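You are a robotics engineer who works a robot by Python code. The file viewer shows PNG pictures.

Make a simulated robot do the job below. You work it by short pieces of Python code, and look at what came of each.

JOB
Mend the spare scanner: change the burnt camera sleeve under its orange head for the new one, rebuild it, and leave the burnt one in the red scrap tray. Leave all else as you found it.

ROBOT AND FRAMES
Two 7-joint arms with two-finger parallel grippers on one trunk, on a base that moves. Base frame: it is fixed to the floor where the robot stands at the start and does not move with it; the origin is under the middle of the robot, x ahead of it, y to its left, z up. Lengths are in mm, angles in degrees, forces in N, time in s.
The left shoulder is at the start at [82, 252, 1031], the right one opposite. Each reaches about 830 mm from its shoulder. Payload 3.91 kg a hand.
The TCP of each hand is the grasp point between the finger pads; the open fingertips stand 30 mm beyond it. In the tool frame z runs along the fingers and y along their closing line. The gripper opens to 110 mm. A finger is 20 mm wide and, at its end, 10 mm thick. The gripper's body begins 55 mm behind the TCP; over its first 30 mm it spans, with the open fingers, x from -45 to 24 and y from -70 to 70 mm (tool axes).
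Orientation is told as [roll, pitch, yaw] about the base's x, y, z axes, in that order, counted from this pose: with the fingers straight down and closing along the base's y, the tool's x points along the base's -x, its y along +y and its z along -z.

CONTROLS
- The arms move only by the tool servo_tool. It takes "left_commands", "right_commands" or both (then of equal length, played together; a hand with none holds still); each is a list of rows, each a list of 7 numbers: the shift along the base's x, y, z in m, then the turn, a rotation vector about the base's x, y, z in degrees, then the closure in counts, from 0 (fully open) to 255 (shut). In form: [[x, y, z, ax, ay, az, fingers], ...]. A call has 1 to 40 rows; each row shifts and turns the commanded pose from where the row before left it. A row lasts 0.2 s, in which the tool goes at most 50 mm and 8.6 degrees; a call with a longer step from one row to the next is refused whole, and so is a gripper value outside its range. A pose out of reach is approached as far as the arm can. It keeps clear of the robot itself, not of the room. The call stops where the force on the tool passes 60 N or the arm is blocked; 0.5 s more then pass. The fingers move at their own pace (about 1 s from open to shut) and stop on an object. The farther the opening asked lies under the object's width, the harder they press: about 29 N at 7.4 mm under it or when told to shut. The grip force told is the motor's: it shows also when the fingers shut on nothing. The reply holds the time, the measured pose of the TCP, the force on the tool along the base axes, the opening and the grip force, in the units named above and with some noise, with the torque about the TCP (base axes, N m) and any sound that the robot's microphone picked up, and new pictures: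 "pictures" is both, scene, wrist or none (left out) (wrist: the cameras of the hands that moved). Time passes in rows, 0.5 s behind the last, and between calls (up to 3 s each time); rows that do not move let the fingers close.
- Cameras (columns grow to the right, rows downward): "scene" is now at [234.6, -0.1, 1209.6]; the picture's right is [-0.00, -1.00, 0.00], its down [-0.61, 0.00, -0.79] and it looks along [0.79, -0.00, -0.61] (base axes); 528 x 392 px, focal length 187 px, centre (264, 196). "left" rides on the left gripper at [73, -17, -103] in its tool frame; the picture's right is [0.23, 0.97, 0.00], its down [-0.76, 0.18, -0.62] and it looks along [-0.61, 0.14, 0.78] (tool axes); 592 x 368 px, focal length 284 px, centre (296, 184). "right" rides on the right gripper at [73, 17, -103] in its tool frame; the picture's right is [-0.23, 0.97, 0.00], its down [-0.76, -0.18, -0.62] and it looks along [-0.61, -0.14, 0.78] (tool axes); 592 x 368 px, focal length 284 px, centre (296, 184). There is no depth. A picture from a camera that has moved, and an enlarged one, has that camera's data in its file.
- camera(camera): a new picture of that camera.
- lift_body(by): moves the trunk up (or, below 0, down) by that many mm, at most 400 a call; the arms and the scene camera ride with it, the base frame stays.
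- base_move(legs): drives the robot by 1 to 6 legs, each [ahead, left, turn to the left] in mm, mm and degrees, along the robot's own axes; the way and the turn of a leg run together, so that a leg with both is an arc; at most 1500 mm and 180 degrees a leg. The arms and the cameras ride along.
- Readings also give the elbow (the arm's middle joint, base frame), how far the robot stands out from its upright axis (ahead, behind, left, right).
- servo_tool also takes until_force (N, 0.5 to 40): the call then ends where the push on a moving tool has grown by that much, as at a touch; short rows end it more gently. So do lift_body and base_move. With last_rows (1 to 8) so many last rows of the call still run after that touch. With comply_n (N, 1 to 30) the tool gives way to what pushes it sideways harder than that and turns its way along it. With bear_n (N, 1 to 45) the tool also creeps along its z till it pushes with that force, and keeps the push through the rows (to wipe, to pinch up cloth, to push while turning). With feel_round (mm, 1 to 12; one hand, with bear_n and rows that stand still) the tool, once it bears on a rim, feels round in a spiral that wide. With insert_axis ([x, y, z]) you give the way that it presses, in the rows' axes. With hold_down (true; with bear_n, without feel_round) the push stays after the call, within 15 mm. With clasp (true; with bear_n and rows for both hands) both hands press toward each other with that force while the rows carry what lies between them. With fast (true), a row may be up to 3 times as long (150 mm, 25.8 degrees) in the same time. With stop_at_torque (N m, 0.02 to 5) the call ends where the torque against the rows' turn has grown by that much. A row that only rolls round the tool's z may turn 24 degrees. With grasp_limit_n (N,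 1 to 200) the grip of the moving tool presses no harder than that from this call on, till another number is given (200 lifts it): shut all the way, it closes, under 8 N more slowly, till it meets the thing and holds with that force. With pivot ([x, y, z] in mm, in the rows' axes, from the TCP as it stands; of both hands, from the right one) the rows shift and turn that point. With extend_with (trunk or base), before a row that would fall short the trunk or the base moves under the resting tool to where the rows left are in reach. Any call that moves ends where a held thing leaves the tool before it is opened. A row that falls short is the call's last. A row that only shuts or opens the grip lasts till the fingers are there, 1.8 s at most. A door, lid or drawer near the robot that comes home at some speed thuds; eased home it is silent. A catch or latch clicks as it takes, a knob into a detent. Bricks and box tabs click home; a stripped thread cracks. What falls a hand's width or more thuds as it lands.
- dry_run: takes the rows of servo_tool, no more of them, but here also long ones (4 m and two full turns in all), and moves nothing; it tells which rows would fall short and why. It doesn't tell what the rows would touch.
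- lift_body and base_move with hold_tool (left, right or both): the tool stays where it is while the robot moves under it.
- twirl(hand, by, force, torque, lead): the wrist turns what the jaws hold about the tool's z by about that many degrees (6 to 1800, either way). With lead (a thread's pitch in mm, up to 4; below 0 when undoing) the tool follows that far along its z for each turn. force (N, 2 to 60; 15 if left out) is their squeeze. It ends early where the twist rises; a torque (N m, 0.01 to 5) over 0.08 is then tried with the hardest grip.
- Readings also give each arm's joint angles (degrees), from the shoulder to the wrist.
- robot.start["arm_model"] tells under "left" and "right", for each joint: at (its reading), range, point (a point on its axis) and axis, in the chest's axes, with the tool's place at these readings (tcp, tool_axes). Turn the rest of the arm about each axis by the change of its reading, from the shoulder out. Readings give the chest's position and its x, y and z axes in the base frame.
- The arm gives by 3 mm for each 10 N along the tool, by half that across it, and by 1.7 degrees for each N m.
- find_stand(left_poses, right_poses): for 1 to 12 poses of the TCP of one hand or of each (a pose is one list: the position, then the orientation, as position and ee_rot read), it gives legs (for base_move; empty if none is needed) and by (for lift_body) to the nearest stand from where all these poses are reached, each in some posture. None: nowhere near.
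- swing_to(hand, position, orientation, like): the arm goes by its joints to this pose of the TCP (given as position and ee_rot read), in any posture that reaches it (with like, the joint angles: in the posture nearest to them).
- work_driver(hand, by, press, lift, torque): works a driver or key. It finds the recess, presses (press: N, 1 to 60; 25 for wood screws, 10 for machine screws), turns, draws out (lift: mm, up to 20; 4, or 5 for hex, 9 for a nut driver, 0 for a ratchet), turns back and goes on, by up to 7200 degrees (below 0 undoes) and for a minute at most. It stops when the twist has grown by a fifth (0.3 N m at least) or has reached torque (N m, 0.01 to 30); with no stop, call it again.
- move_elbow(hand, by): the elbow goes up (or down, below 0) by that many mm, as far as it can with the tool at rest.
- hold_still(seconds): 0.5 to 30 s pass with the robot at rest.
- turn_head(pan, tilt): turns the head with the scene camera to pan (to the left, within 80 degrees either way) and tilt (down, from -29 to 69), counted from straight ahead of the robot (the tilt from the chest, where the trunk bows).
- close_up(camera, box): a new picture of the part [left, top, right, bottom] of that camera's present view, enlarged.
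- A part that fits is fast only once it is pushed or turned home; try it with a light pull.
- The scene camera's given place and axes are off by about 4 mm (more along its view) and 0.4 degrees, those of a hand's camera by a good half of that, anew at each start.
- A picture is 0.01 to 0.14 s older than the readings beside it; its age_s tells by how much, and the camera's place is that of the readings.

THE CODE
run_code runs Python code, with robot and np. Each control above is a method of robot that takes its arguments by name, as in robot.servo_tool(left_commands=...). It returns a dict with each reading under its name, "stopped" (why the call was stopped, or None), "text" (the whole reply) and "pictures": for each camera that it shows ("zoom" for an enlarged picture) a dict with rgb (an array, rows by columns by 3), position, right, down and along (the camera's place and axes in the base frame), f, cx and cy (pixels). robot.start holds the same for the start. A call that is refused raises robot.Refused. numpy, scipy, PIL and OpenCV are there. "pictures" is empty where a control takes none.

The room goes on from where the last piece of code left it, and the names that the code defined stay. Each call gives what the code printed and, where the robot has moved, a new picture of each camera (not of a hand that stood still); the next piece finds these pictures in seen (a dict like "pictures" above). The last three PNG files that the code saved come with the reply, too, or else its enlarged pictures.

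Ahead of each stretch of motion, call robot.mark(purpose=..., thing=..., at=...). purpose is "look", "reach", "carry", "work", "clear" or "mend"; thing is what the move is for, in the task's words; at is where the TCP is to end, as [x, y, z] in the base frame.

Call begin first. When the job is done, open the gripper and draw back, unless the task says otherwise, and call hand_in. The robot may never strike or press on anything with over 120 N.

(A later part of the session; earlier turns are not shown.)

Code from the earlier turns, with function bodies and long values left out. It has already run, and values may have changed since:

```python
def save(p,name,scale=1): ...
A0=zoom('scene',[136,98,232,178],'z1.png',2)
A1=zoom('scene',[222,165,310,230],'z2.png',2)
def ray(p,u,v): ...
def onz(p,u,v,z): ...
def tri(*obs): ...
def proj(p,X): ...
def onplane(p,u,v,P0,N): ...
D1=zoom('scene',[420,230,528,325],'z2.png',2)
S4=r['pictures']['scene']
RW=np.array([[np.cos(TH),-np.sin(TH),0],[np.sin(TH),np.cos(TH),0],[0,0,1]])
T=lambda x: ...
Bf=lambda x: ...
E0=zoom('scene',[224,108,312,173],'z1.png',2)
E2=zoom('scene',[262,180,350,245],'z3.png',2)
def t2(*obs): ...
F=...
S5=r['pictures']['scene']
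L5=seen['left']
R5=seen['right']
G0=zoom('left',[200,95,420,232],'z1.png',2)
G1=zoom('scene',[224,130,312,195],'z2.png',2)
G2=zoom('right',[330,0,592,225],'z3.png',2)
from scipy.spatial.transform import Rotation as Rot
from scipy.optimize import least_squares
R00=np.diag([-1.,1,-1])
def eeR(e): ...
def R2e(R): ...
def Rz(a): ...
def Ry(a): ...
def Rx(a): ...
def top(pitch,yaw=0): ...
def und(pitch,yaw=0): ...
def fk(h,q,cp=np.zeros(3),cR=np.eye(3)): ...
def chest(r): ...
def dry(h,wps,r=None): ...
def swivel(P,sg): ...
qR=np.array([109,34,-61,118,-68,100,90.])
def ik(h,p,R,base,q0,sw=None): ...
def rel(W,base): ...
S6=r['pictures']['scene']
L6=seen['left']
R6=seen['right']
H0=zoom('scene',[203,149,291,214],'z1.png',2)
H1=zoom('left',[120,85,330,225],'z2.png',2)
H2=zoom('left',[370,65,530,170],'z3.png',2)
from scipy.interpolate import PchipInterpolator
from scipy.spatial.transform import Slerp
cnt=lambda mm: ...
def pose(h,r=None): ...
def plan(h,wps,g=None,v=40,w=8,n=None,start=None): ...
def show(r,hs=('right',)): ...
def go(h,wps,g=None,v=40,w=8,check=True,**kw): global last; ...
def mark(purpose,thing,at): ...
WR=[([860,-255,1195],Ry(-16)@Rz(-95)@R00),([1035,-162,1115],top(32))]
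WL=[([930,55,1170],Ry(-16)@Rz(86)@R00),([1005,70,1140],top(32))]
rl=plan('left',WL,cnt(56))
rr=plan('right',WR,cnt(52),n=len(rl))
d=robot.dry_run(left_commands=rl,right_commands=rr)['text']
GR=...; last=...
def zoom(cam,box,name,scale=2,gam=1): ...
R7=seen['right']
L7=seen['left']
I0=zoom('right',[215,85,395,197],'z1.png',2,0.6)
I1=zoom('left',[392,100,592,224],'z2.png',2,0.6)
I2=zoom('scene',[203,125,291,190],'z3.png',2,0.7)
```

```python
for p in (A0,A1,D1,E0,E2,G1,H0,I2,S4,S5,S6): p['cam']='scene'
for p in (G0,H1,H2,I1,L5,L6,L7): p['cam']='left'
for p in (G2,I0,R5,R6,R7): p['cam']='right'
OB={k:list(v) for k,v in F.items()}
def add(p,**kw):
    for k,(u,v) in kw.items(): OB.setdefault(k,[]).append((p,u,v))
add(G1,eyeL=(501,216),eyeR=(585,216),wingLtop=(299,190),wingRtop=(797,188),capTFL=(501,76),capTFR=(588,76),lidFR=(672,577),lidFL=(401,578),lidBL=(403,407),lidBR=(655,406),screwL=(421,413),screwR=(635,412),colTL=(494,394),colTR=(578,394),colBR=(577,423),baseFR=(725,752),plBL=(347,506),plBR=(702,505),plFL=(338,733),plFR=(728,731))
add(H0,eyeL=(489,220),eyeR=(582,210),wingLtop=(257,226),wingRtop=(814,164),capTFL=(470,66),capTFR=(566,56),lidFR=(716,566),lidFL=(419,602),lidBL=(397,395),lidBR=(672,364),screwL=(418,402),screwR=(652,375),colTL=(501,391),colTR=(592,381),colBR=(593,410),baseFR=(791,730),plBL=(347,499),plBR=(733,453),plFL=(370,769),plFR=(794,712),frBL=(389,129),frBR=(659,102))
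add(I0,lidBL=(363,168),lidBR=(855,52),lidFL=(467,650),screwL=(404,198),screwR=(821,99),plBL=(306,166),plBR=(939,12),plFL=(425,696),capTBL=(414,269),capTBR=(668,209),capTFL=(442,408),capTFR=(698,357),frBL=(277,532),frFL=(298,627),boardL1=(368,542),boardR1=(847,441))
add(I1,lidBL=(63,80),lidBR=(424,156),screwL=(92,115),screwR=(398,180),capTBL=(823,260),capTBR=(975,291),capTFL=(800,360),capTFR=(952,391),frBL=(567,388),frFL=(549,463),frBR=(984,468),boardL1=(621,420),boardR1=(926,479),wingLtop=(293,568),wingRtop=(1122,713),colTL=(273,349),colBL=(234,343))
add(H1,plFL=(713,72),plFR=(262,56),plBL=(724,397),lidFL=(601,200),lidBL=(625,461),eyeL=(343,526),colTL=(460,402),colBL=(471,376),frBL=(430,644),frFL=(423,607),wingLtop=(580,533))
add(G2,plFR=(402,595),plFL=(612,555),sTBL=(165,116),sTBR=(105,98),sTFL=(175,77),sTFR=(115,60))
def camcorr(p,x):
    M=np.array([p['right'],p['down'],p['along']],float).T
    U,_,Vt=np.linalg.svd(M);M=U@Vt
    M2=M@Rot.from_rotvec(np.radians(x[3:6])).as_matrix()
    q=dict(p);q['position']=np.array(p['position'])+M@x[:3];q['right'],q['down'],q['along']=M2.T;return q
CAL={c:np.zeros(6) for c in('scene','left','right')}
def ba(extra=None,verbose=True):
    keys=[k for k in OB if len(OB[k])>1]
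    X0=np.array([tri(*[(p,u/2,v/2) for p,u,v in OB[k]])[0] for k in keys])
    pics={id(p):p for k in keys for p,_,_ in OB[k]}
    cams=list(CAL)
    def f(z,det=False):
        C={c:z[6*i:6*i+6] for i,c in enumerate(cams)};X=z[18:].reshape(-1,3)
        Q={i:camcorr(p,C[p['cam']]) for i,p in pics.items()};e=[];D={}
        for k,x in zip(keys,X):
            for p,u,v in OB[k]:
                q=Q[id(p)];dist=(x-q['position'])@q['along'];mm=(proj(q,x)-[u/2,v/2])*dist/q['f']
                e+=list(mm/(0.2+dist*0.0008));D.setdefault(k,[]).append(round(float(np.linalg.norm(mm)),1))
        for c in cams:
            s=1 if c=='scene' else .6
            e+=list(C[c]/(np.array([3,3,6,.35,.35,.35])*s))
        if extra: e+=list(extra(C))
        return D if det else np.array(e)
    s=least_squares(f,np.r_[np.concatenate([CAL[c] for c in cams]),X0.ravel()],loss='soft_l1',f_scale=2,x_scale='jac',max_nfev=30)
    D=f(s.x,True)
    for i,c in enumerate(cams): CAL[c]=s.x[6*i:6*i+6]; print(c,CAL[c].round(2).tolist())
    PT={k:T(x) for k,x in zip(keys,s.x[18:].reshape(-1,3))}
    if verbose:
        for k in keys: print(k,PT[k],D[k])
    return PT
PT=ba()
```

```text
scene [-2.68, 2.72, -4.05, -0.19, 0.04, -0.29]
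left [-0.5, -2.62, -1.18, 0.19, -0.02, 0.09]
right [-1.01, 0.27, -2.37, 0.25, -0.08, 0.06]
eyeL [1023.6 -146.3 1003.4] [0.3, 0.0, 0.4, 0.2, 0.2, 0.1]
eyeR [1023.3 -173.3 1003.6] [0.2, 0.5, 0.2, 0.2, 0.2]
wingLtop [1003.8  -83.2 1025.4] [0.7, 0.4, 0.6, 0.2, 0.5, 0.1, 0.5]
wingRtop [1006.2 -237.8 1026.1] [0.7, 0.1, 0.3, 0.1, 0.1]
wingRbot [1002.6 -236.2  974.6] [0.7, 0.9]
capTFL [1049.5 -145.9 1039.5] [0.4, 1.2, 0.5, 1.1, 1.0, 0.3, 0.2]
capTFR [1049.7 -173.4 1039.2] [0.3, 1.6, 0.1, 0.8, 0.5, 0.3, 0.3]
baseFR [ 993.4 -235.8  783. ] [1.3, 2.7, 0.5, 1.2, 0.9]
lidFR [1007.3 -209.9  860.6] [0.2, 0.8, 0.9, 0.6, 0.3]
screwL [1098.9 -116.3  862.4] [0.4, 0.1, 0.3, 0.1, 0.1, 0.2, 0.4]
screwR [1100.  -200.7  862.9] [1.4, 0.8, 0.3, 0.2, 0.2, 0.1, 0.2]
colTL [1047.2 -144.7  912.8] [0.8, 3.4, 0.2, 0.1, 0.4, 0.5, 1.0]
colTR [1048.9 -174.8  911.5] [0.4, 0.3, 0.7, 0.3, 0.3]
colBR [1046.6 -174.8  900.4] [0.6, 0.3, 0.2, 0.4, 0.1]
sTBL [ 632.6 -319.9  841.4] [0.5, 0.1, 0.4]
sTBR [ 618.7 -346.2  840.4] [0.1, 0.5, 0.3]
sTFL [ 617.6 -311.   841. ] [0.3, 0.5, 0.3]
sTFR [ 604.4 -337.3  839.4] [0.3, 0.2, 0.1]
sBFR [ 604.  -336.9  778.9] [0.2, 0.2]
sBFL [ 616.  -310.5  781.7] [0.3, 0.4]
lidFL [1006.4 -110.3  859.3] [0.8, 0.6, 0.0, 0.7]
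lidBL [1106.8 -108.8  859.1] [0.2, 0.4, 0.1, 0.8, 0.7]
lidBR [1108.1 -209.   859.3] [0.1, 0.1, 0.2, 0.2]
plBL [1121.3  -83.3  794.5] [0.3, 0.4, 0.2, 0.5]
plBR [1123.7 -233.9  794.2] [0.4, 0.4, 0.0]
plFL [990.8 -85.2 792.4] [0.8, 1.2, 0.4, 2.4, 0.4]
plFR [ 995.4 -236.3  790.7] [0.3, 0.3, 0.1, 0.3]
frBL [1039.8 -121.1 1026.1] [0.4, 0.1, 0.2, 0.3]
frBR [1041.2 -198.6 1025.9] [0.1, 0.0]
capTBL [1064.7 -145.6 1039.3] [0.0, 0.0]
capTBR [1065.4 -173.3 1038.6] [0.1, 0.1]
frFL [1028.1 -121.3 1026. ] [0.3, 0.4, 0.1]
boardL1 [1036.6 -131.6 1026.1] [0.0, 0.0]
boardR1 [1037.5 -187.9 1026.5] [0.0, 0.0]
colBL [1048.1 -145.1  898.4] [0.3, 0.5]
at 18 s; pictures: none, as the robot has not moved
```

```python
def cc(p): return camcorr(p,CAL[p['cam']])
def oz(p,u,v,z): return T(onz(cc(p),u/2,v/2,z))
def ot(p,u,v,t): return T(onplane(cc(p),u/2,v/2,Bf([0,t,0]),Bf([0,1,0])))
def on(p,u,v,n): return T(onplane(cc(p),u/2,v/2,Bf([n,0,0]),Bf([1,0,0])))
def pj(p,X): return proj(cc(p),(RW@np.array(X,float).T).T)*2
for k,(u,v,t) in dict(capTB=(823,260,-145.6),lineB=(741,261,-145.6),lineF=(719,357,-145.8),capBB=(689,262,-145.6),capBF=(667,356,-145.8),hsTB=(676,256,-144.6),hsTF=(652,362,-144.8),hsBB=(496,258,-144.6),hsBF=(477,346,-144.8),slBB=(290,265,-144.6),slBF=(273,348,-144.8),shelfBB=(360,326,-121),shelfTB=(379,326,-121),shelfBF=(342,407,-121.2)).items(): print(k,ot(I1,u,v,t))
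print('wingL bot',ot(I1,118,521,-83.2), on(H0,285,363,1003.8), 'wingR bot',on(H0,808,307,1006.2),'frame bot',on(H0,413,293,1028.1),on(H0,665,265,1029.3))
print('table',oz(H0,791,730,780),on(H0,791,730,993.7),on(G1,725,752,993.7),on(G1,341,754,991.5))
def toolpt(p,h,u,v,y):
    x,R=pose(h,p['r']); X=T(onplane(cc(p),u/2,v/2,Bf(x+R[:,1]*y),Bf(R[:,1]))); return R.T@(X-x)
for u,v,y in[(192,325,-25.8),(268,525,-25.8),(862,180,25.8)]: print(toolpt(I0,'right',u,v,y))
```

```text
capTB [1064.6 -145.6 1039.3]
lineB [1064.8 -145.6 1025.5]
lineF [1049.4 -145.8 1025.9]
capBB [1064.8 -145.6 1015.9]
capBF [1049.2 -145.8 1016.2]
hsTB [1065.7 -144.6 1014.2]
hsTF [1048.  -144.8 1014.7]
hsBB [1066.2 -144.6  974.3]
hsBF [1049.5 -144.8  974.9]
slBB [1066.  -144.6  912.6]
slBF [1047.2 -144.8  913.4]
shelfBB [1048.6 -121.   974.1]
shelfTB [1048.7 -121.   979.3]
shelfBF [1033.3 -121.2  974.4]
wingL bot [1004.3  -83.2  973.2] [1003.8  -83.1  974. ] wingR bot [1006.2 -237.7  972.8] frame bot [1028.1 -121.7  974.6] [1029.3 -197.8  974.7]
table [ 995.9 -235.3  780. ] [ 993.7 -234.9  782.9] [ 993.7 -235.7  780.9] [991.5 -86.3 780.8]
[  7.8 -25.8  30.5]
[-11.8 -25.8  30.1]
[20.7 25.8  3.9]
at 18 s; pictures: none, as the robot has not moved
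```

```python
ZT=781; YAW=0.9; MC=np.array([1057.3,-159.55])
CAPG=np.array([1045.4,-159.75,1049])
mark('reach','black cap of the spare scanner',CAPG)
go('right',[(CAPG+[-1,0,22],top(32,YAW)),(CAPG,top(32,YAW))],v=16)
J0=zoom('right',[190,60,410,197],'z1.png',2,0.6)
J1=zoom('left',[432,110,592,210],'z2.png',2,0.6)
J2=zoom('scene',[203,125,291,190],'z3.png',2,0.7)
```

```text
t 19.7 stopped None
right [1045.7 -159.3 1047.4] ypr [-32.1, 0.0, 1.0] F [-0.1  0.3  0.3] M [0.01, -0.02, 0.0] open 51.6 0.1 q [99.3, -4.9, -90.4, 51.3, -117.2, 66.5, 51.8] elb [ 713.7 -367.4 1219.4]
   right joints allow a turn about the tool's z of [140.0, -220.0]
at 20 s; pictures: scene, right, z1.png, z2.png, z3.png
```

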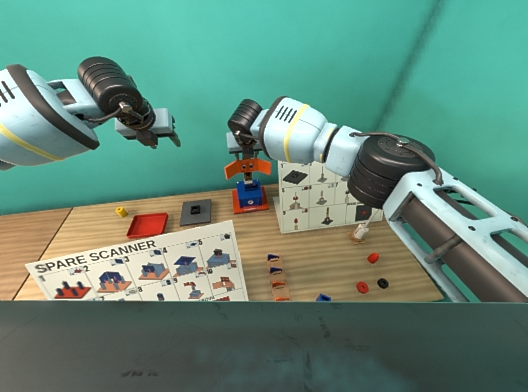

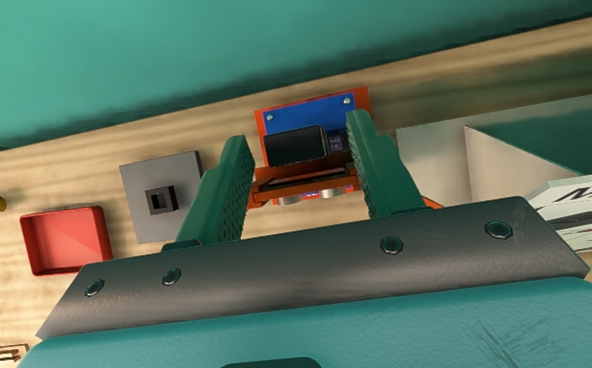

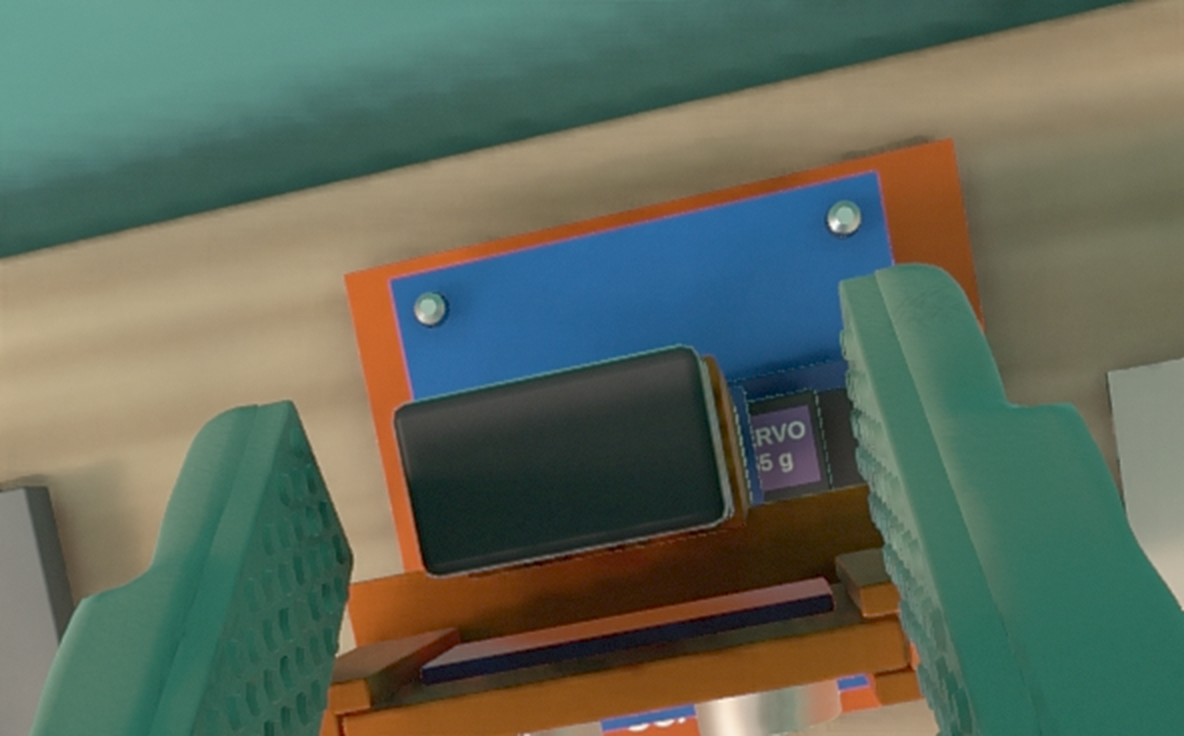

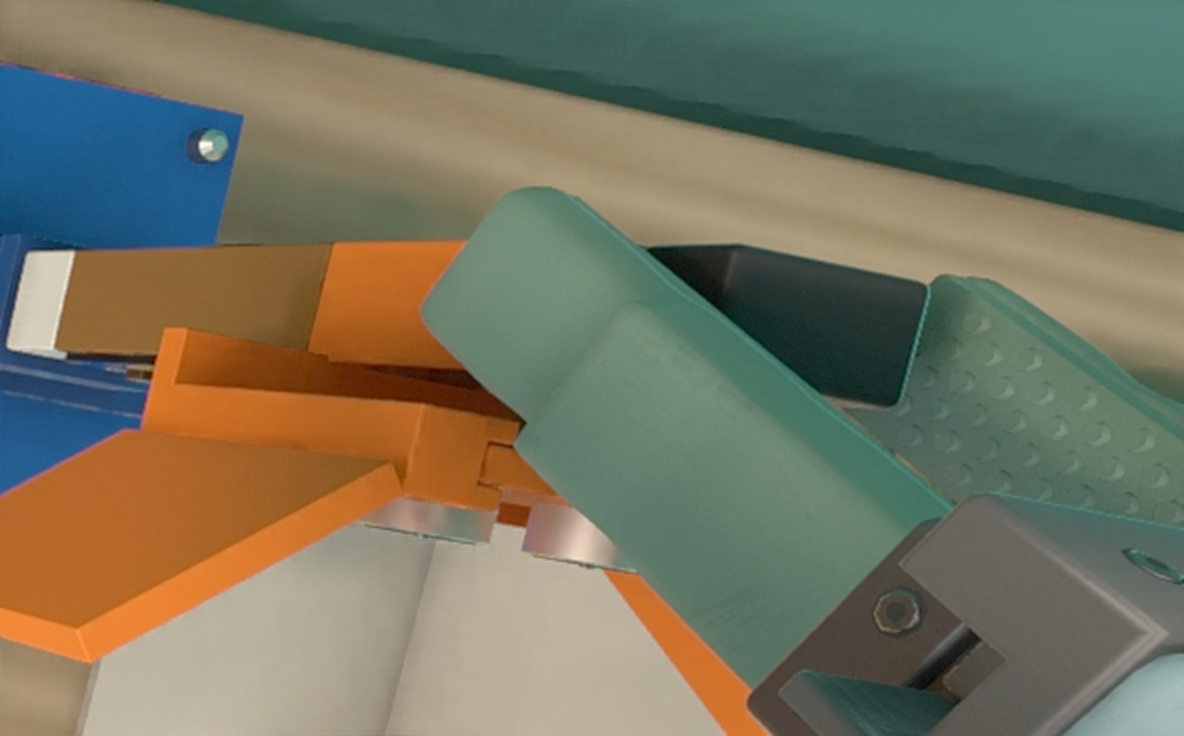

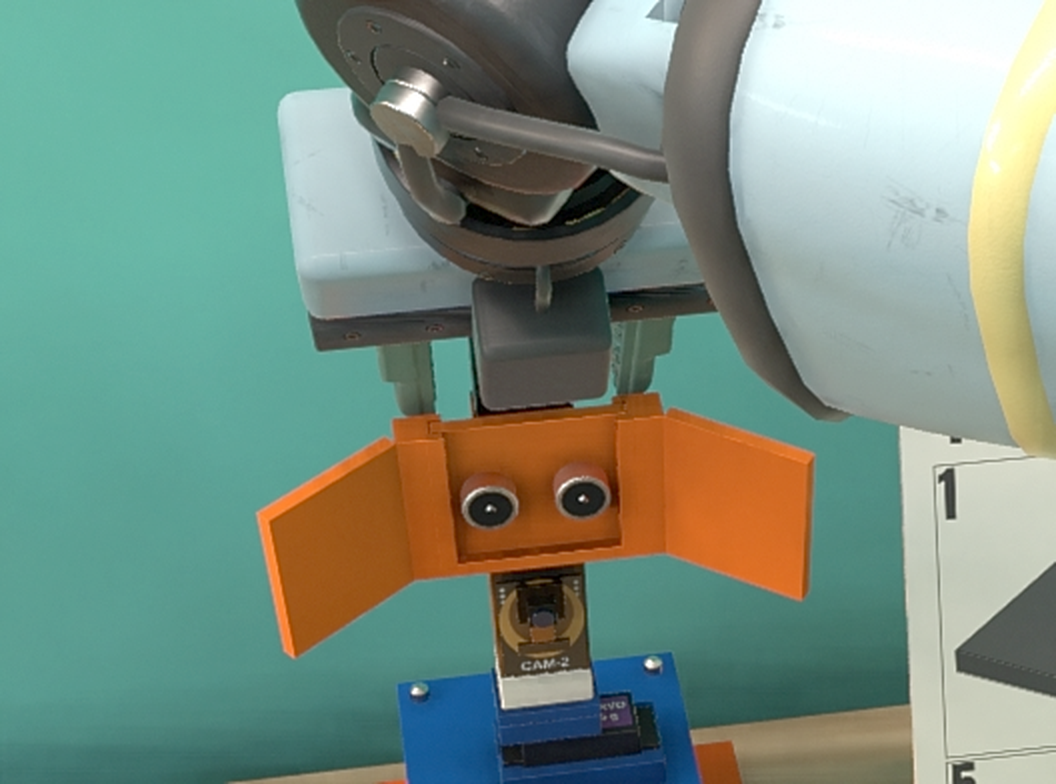

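```python
for p,r,h in[(robot.start['pictures']['right'],robot.start,'right'),(R7,I0['r'],'right'),(I0,I0['r'],'right'),(J0,J0['r'],'right'),(seen['right'],last,'right'),(robot.camera(camera='right')['pictures']['right'],last,'right'),(robot.start['pictures']['left'],robot.start,'left'),(I1,I1['r'],'left'),(J1,last,'left')]:
    x,R=pose(h,r); print(h,R.T@(T(p['position'])-x),(R.T@T(p['along'])).round(4).tolist(),(R.T@T(p['right'])).round(4).tolist())
J0b=zoom('right',[190,60,410,197],'z1.png',2,0.6)
for k,(u,v) in dict(capTBL=(391,408),capTBR=(698,343),capTFL=(423,576),capTFR=(728,520),screwL=(429,308),screwR=(844,218),lidBL=(390,279),lidBR=(877,170)).items():
    print(k,oz(J0,u,v,PT[k][2]),PT[k])
def toolz(p,h,u,v,z):
    x,R=pose(h,p['r']); X=T(onplane(cc(p),u/2,v/2,Bf(x+R[:,2]*z),Bf(R[:,2]))); return R.T@(X-x)
for u,v in[(291,401),(353,563),(839,281)]: print(toolz(J0,'right',u,v,30))
```

```text
right [  73.3   15.3 -100.7] [-0.6079, -0.1425, 0.7812] [-0.2268, 0.9739, 0.0011]
right [  70.6   18.1 -100.9] [-0.608, -0.1417, 0.7812] [-0.2254, 0.9743, 0.0014]
right [  70.6   18.1 -100.9] [-0.608, -0.1417, 0.7812] [-0.2254, 0.9743, 0.0014]
right [  73.4   18.2 -102.1] [-0.6074, -0.1413, 0.7818] [-0.226, 0.9741, 0.0004]
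right [  73.4   18.2 -102.1] [-0.6074, -0.1413, 0.7818] [-0.226, 0.9741, 0.0004]
right [  73.4   18.2 -102.1] [-0.6074, -0.1413, 0.7818] [-0.226, 0.9741, 0.0004]
left [  73.8  -19.3 -105.9] [-0.6059, 0.1424, 0.7827] [0.2268, 0.9739, -0.0016]
left [  72.5  -15.9 -103.3] [-0.6061, 0.142, 0.7826] [0.2292, 0.9734, 0.0009]
left [  72.7  -15.7 -103.3] [-0.6068, 0.1407, 0.7823] [0.2271, 0.9739, 0.001]
capTBL [1066.3 -145.4 1039.3] [1064.7 -145.6 1039.3]
capTBR [1066.9 -173.3 1038.6] [1065.4 -173.3 1038.6]
capTFL [1051.  -145.4 1039.5] [1049.5 -145.9 1039.5]
capTFR [1051.2 -173.4 1039.2] [1049.7 -173.4 1039.2]
screwL [1100.6 -116.4  862.4] [1098.9 -116.3  862.4]
screwR [1101.7 -201.2  862.9] [1100.  -200.7  862.9]
lidBL [1108.4 -108.8  859.1] [1106.8 -108.8  859.1]
lidBR [1110.1 -209.2  859.3] [1108.1 -209.   859.3]
[ 10.3 -26.   30. ]
[ -9.5 -26.1  30. ]
[10.6 28.  30. ]
at 20 s; pictures: z1.png
```

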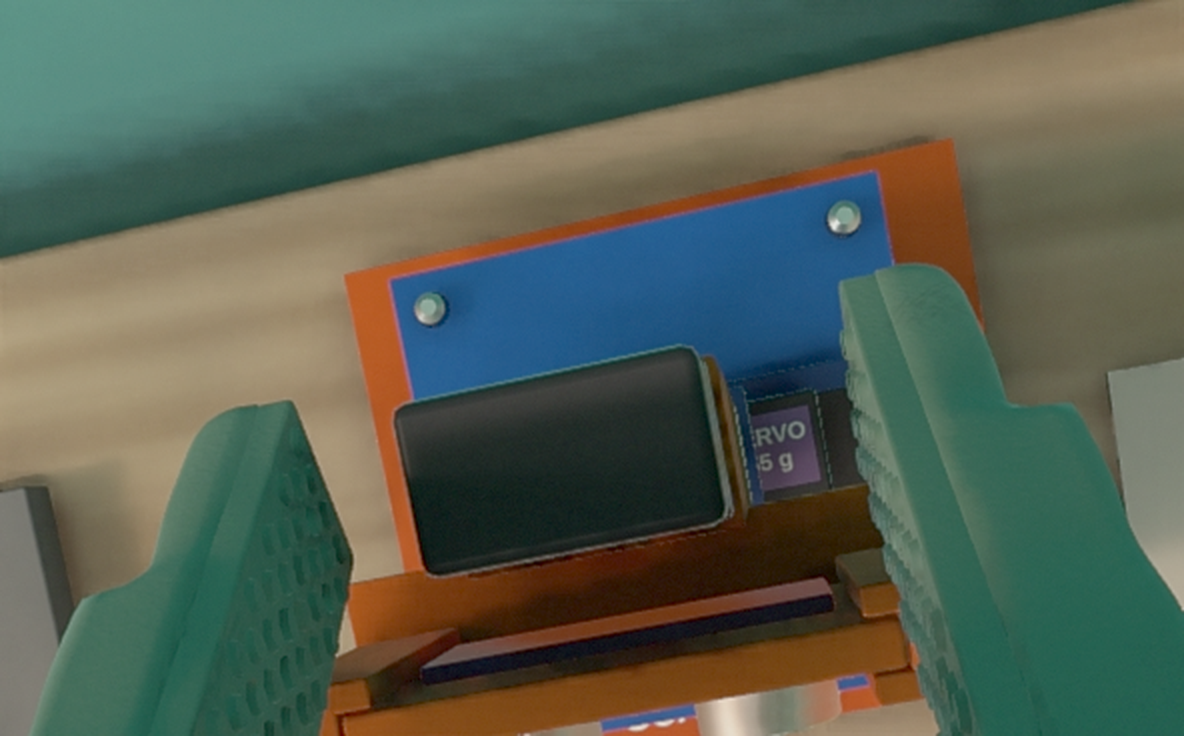

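```python
def step(h,steps,g=None,**kw):
    global last
    g1=GR[h] if g is None else g
    rows=[]
    for s in steps:
        s=list(s)+[0,0,0]*(len(s)==3)
        rows.append([float(a) for a in (*(Bf(s[:3])/1000),*Bf(s[3:6]),s[6] if len(s)>6 else g1)])
    last=robot.servo_tool(**{h+'_commands':rows},**kw); GR[h]=rows[-1][6]; show(last,(h,)); return last
mark('reach','black cap of the spare scanner',[1046.3,-158.4,1048.4])
step('right',[[0.6,0.9,1.0,0,0,0,cnt(40)],[0,0,0],[0,0,0],[0,0,0]],g=255)
K0=zoom('right',[190,60,410,197],'z1.png',2,0.6)
K1=zoom('left',[392,100,592,224],'z2.png',2,0.6)
K2=zoom('scene',[203,149,291,214],'z3.png',2,0.7)
```

```text
t 20.8 stopped None
right [1045.6 -158.3 1049.6] ypr [-32.3, -0.17, 0.99] F [ 0.1 -0.2  2.9] M [-0.01, -0.02, -0.04] open 27.6 28.8 q [99.4, -5.2, -90.3, 50.8, -117.1, 66.5, 51.5] elb [ 716.8 -364.9 1221.3]
   left_mean force [-0.09, 0.01, 0.25]
   right_mean force [-0.21, 0.41, 1.82]
   right joints allow a turn about the tool's z of [140.0, -220.0]
   heard pop
at 21 s; pictures: scene, right, z1.png, z2.png, z3.png
```

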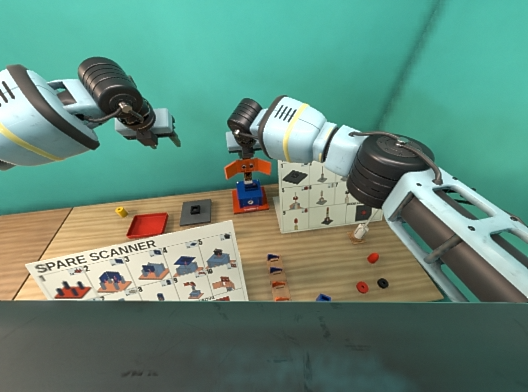

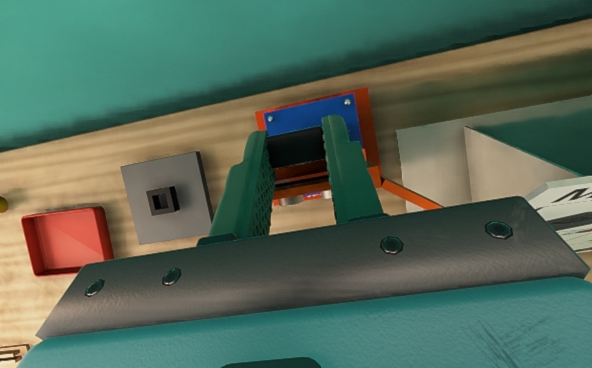

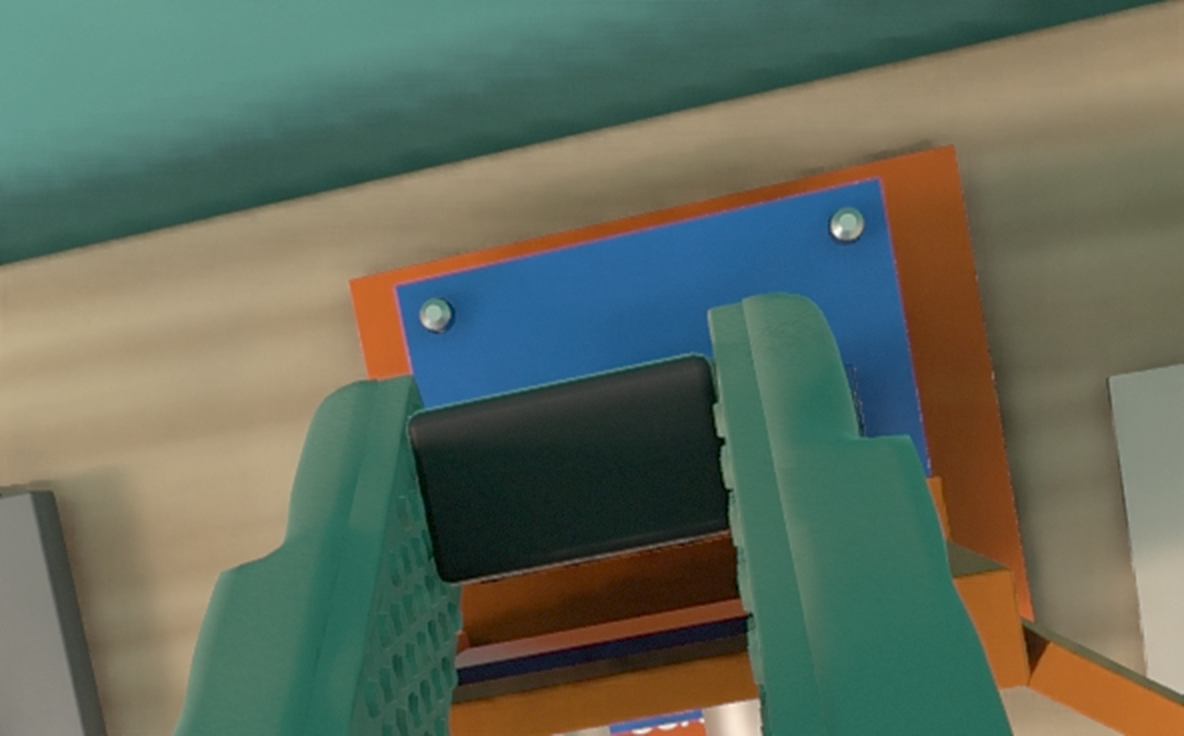

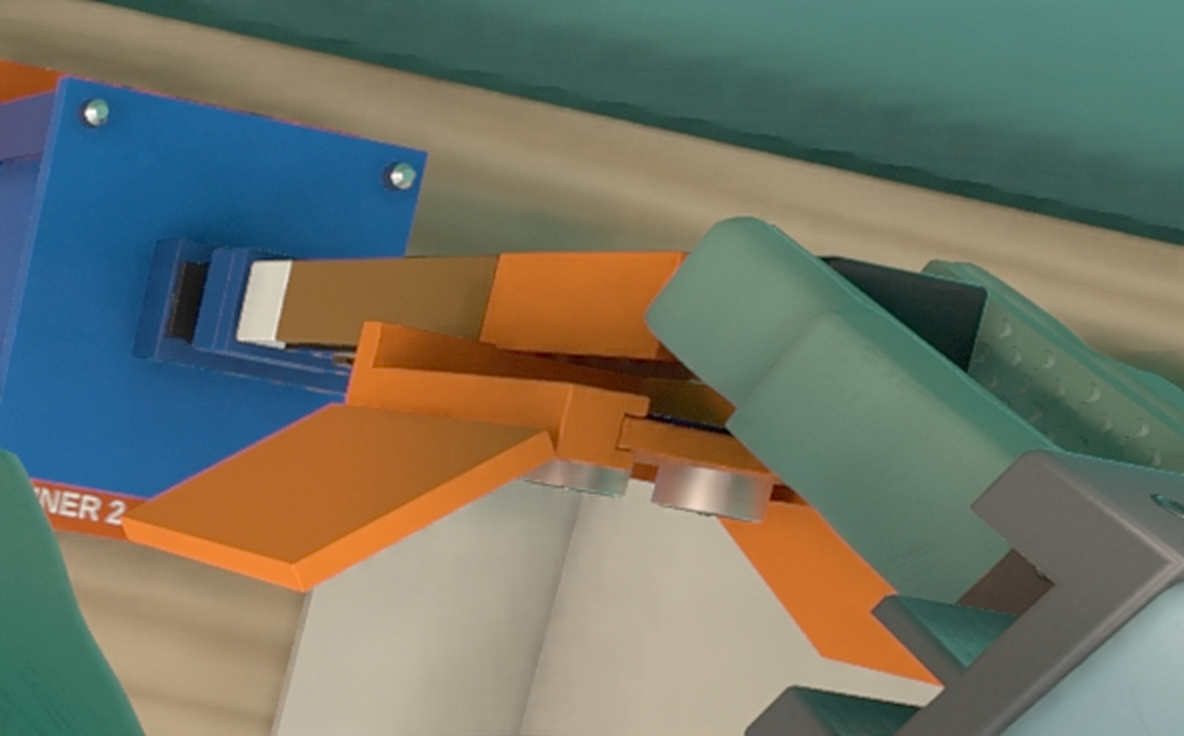

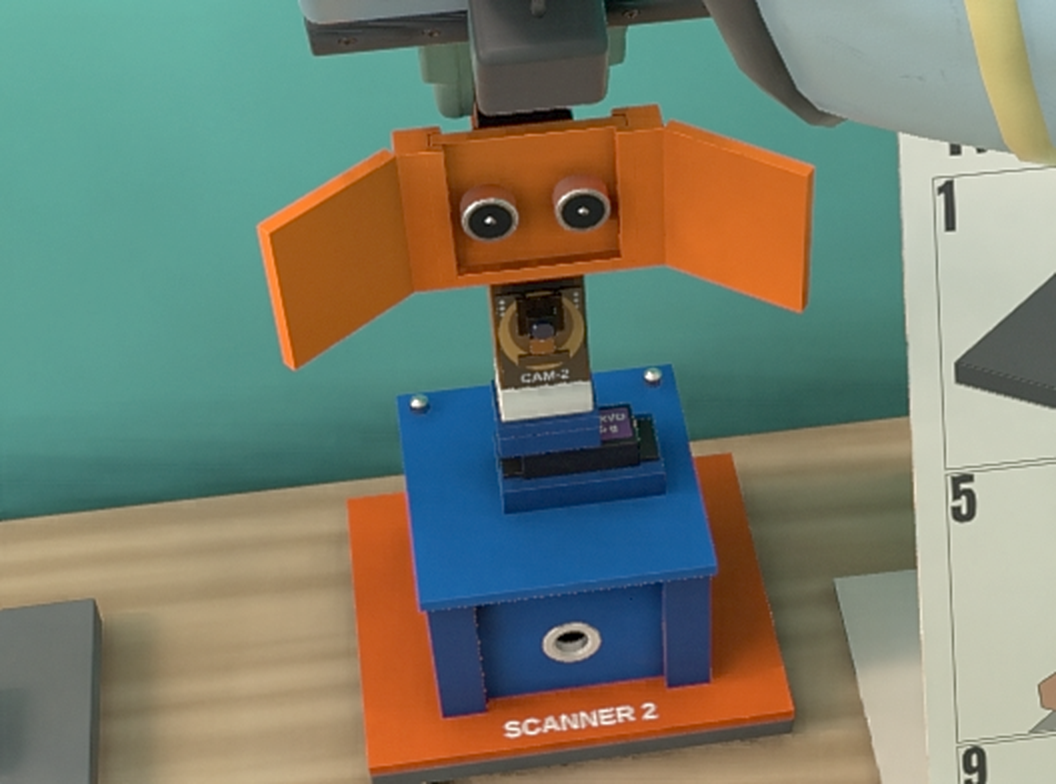

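```python
CAP_POSE=pose('right')
mark('work','black cap: pull it off the mast',CAP_POSE[0]+[0,0,22])
step('right',[[0,0,2],[0,0,3],[0,0,4],[0,0,4],[0,0,4.5],[0,0,4.5]],until_force=15)
K3=zoom('right',[190,60,410,197],'z1.png',2,0.6)
K4=zoom('left',[392,100,592,224],'z2.png',2,0.6)
K5=zoom('scene',[203,149,291,214],'z3.png',2,0.7)
```

```text
t 22.4 stopped None
right [1047.  -159.5 1070.9] ypr [-32.1, -0.08, 0.95] F [ 0.3  0.1 -0.6] M [0.01, 0.02, -0.03] open 27.6 28.9 q [101.2, -5.1, -89.2, 50.9, -115.8, 68.3, 50.7] elb [ 712.2 -369.  1229.8]
   right joints allow a turn about the tool's z of [140.0, -220.0]
at 22 s; pictures: scene, right, z1.png, z2.png, z3.png
```

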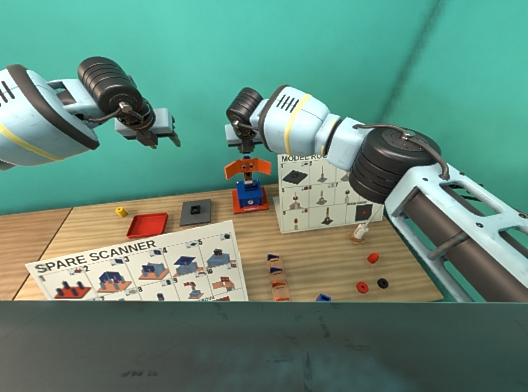

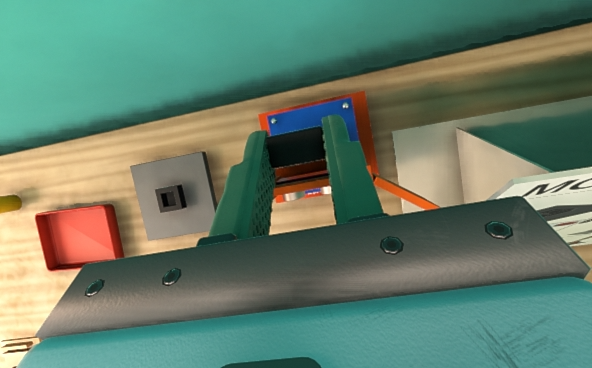

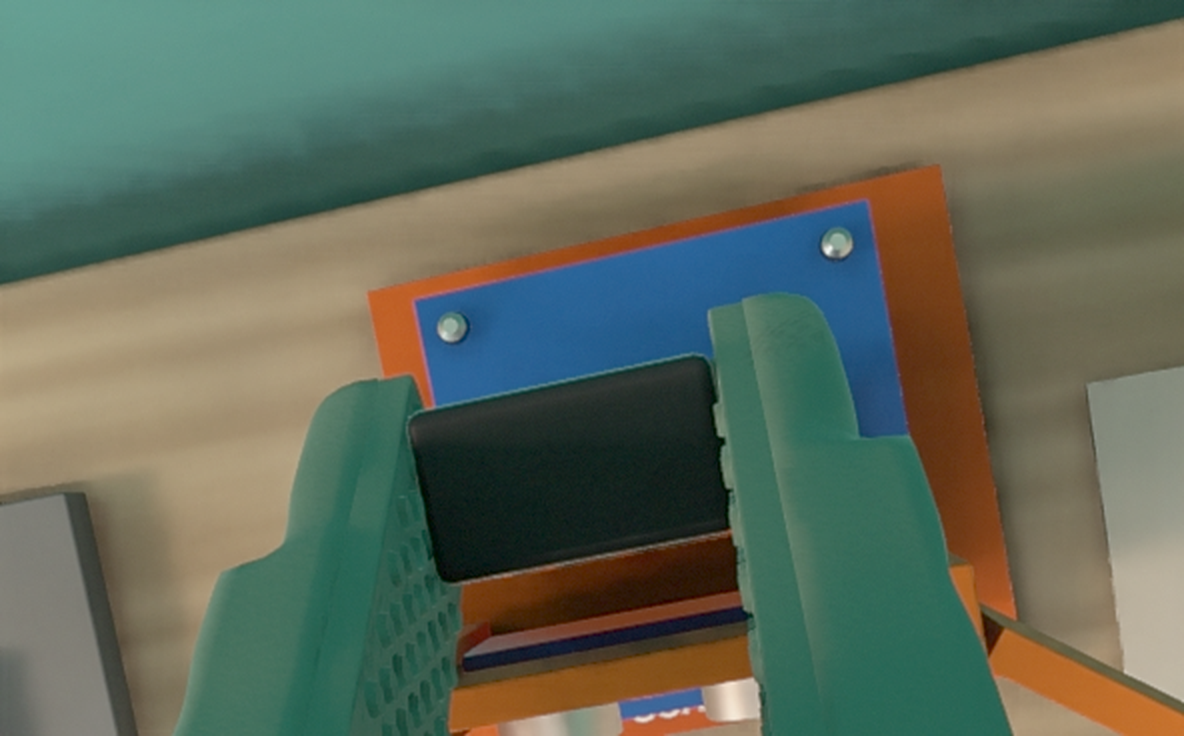

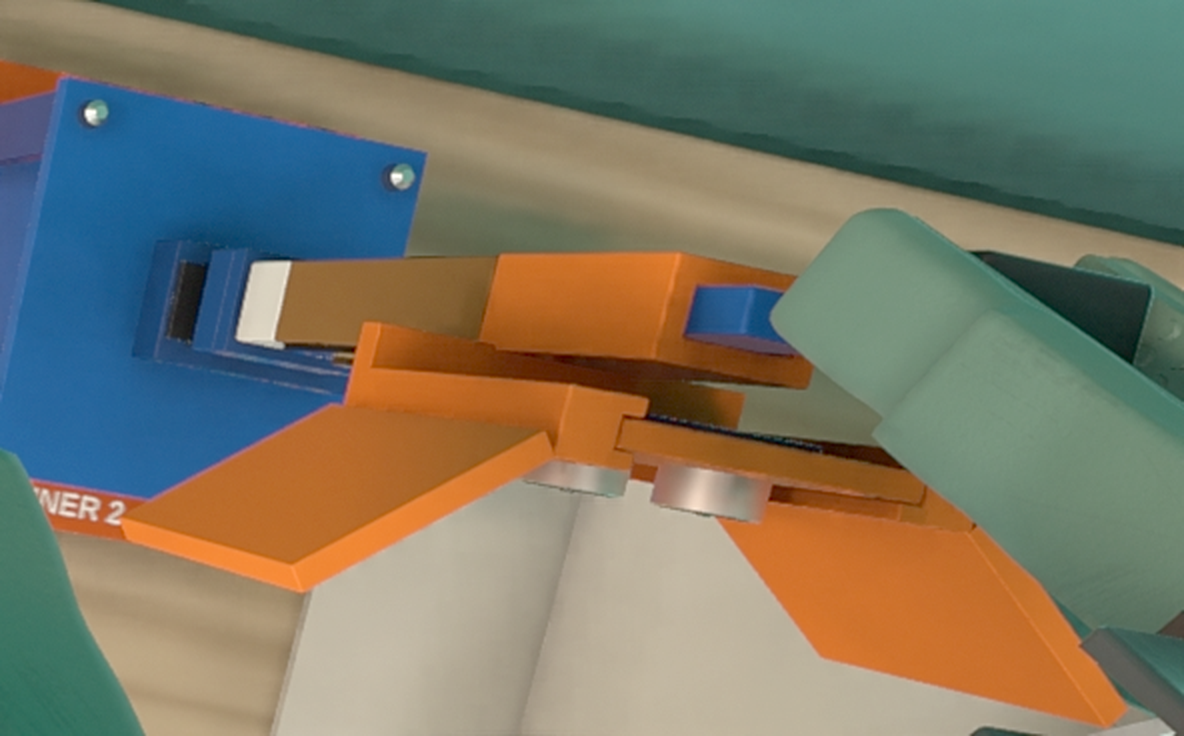

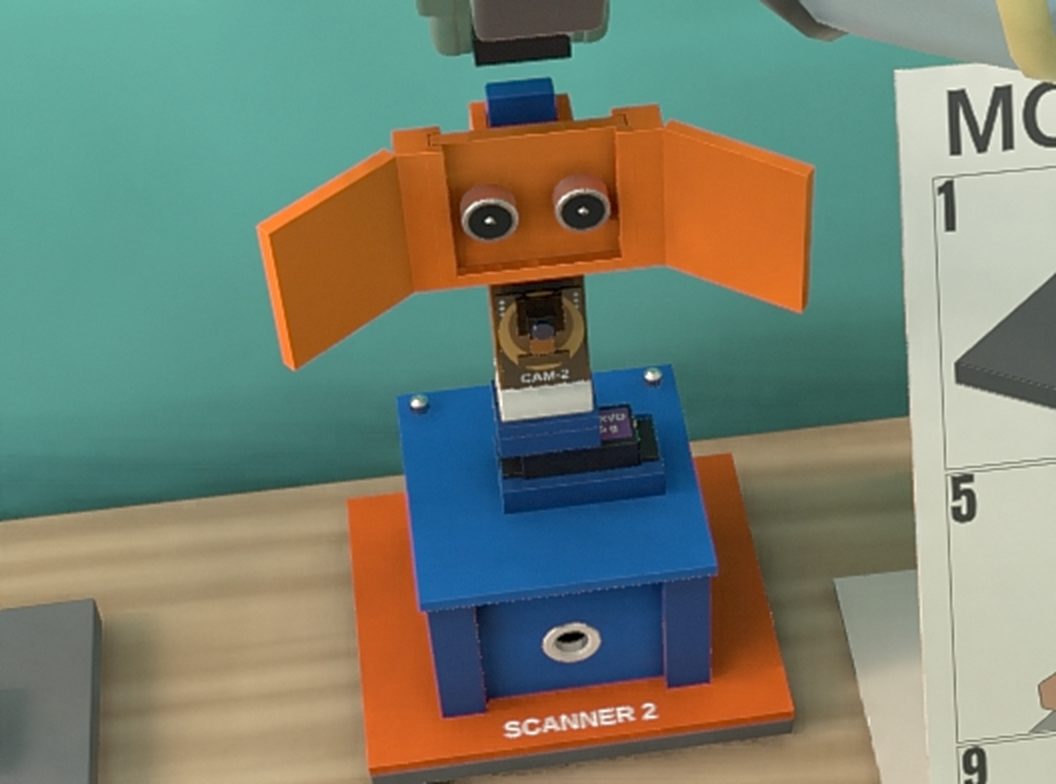

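```python
CAPT=np.array([718,-405,814.])
mark('carry','black cap',CAPT)
go('right',[([975,-190,1085],top(32,YAW)),([810,-335,990],top(32,YAW)),(CAPT+[8,5,60],top(32,YAW)),(CAPT+[0,0,10],top(32,YAW))])
K6=zoom('scene',[300,235,420,324],'z3.png',2,0.7)
```

```text
DRY right hand would fall short: row 16 (row 16: joint 5 at its end (1 is at the shoulder); short by 13.0 mm and 0.0 degrees; another posture of the arm reaches the last pose; with extend_with the robot looks for a place from which the rows are in reach)
at 22 s; pictures: scene, z3.png
```

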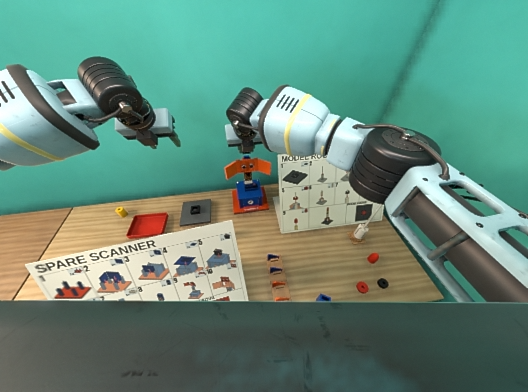

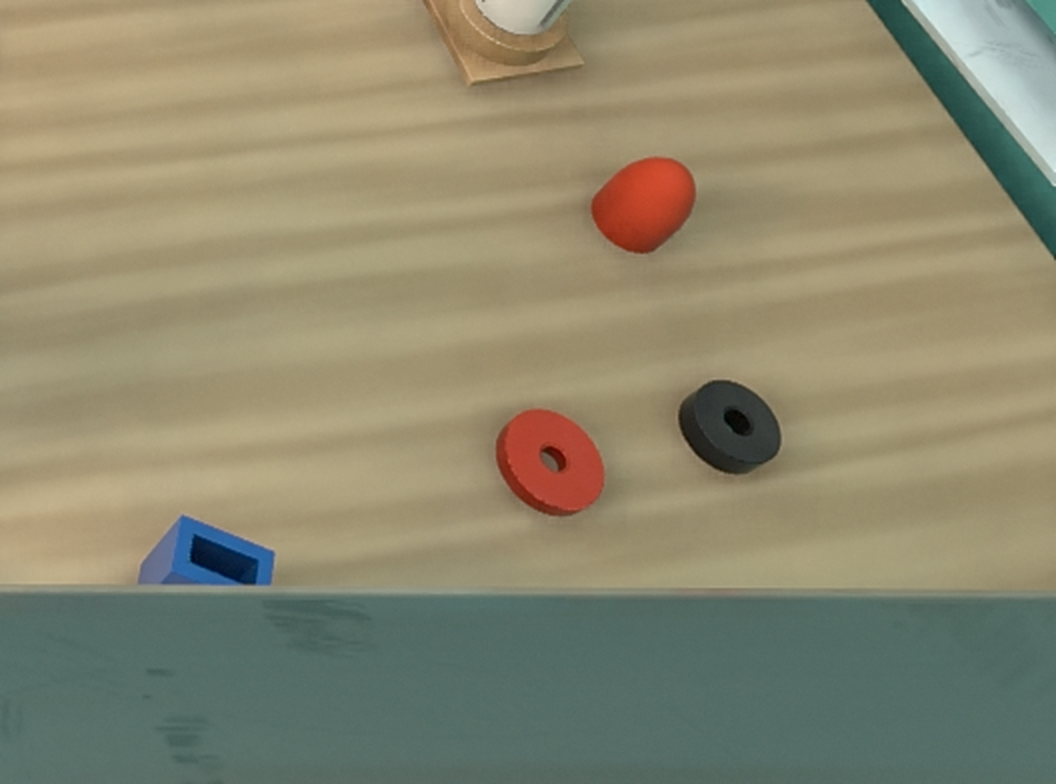

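```python
for k,(u,v) in dict(stand1=(468,84),stand2=(583,65),nose=(630,215),ring=(545,465),blk=(725,428)).items(): print(k,oz(K6,u,v,ZT+3))
for k,(u,v) in dict(rockL=(561,465),rockR=(766,440),finBR=(563,508),finBL=(531,511)).items(): print(k,oz(S6,u,v,ZT))
print('rod top',t2((S5,773,380),(S4,740,308),(S6,771,402)))
for P_,y in [([718,-405,814],-15),([718,-405,814],-25),([718,-405,814],-35),([725,-340,814],0),([725,-340,814],-20),([825,-365,831],0),([825,-365,831],-10),([840,-280,814],0)]:
    P_=np.array(P_,float)
    rows=plan('right',[([975,-190,1085],top(32,YAW)),([830,-325,990],top(32,y*.6)),(P_+[8,5,60],top(32,y)),(P_,top(32,y))])
    print(P_,y,ik('right',P_,top(32,y),last,qR,0)[0].round(),robot.dry_run(right_commands=rows)['text'][:140])
```

```text
stand1 [ 784.8 -516.2  784. ]
stand2 [ 785.6 -568.8  784. ]
nose [ 721.4 -553.5  784. ]
ring [ 639.8 -473.3  784. ]
blk [ 641.4 -545.   784. ]
rockL [ 877.6 -260.6  781. ]
rockR [ 870.6 -691.6  781. ]
finBR [ 790.7 -245.3  781. ]
finBL [ 793.9 -187.6  781. ]
rod top (array([ 801.8, -528.5, 1010.5]), [10.9, 3.9, 7.2])
[ 718. -405.  814.] -15 [  97.   37. -142.  123. -164.   66.  128.] every row is in reach
[ 718. -405.  814.] -25 [  76.   47. -115.  122. -164.   77.  116.] every row is in reach
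[ 718. -405.  814.] -35 [  64.   46.  -99.  121. -164.   86.  114.] every row is in reach
[ 725. -340.  814.] 0 [  92.   34. -133.  122. -164.   64.  112.] right hand would fall short: row 14, 15 (row 14: joint 5 at its end (1 is at the shoulder); short by 8.0 mm and 0.0 degrees; another posture
[ 725. -340.  814.] -20 [  71.   38. -110.  120. -164.   83.  112.] every row is in reach
[ 825. -365.  831.] 0 [  72.   43.  -97.  108. -154.   61.   77.] every row is in reach
[ 825. -365.  831.] -10 [  72.   40.  -97.  108. -155.   68.   86.] every row is in reach
[ 840. -280.  814.] 0 [  69.   29.  -96.  101. -156.   66.   80.] every row is in reach
at 22 s; pictures: scene
```

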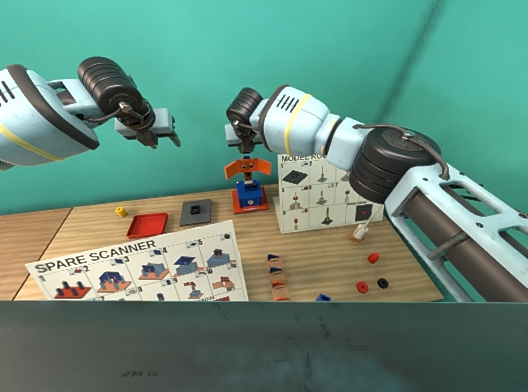

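```python
CAPT=np.array([722,-410,814.]); CY=-30
mark('carry','black cap',CAPT)
r=go('right',[([975,-190,1085],top(32,YAW)),([830,-325,990],top(32,CY*.6)),(CAPT+[8,5,60],top(32,CY)),(CAPT+[0,0,8],top(32,CY))])
if r and not r['stopped']:
    step('right',[[0,0,-2]]*2+[[0,0,-1]]*9,until_force=3)
M0=zoom('scene',[290,225,410,314],'z3.png',2,0.7)
M1=zoom('right',[190,60,410,197],'z1.png',2,0.6)
M2=zoom('left',[432,110,592,210],'z2.png',2,0.6)
```

```text
t 26.0 stopped None
right [ 720.5 -410.4  822.5] ypr [-32.0, 0.25, -29.94] F [ 0.1 -0.9  0.9] M [0.01, 0.03, 0.02] open 27.6 29.2 q [75.1, 47.2, -112.0, 122.8, -162.1, 80.6, 117.3] elb [ 555.8 -626.5 1113.9]
   right joints allow a turn about the tool's z of [60.0, -310.0]
t 28.5 stopped stopped in row 10 (right hand): the force on the tool changed by as much as was asked; the commanded pose now lies on the row's line, as far along as the tool got
right [ 721.4 -410.1  812.7] ypr [-32.0, 0.25, -29.94] F [-0.3 -0.1  1. ] M [0.0, -0.01, -0.03] open 27.6 29.7 q [74.1, 46.6, -112.0, 121.3, -162.8, 79.8, 117.3] elb [ 555.3 -625.7 1109.8]
   right joints allow a turn about the tool's z of [60.0, -310.0]
   stopped in row 10 (right hand) the force on the tool changed by as much as was asked; the commanded pose now lies on the row's line, as far along as the tool got
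at 29 s; pictures: scene, right, z3.png, z1.png, z2.png
```

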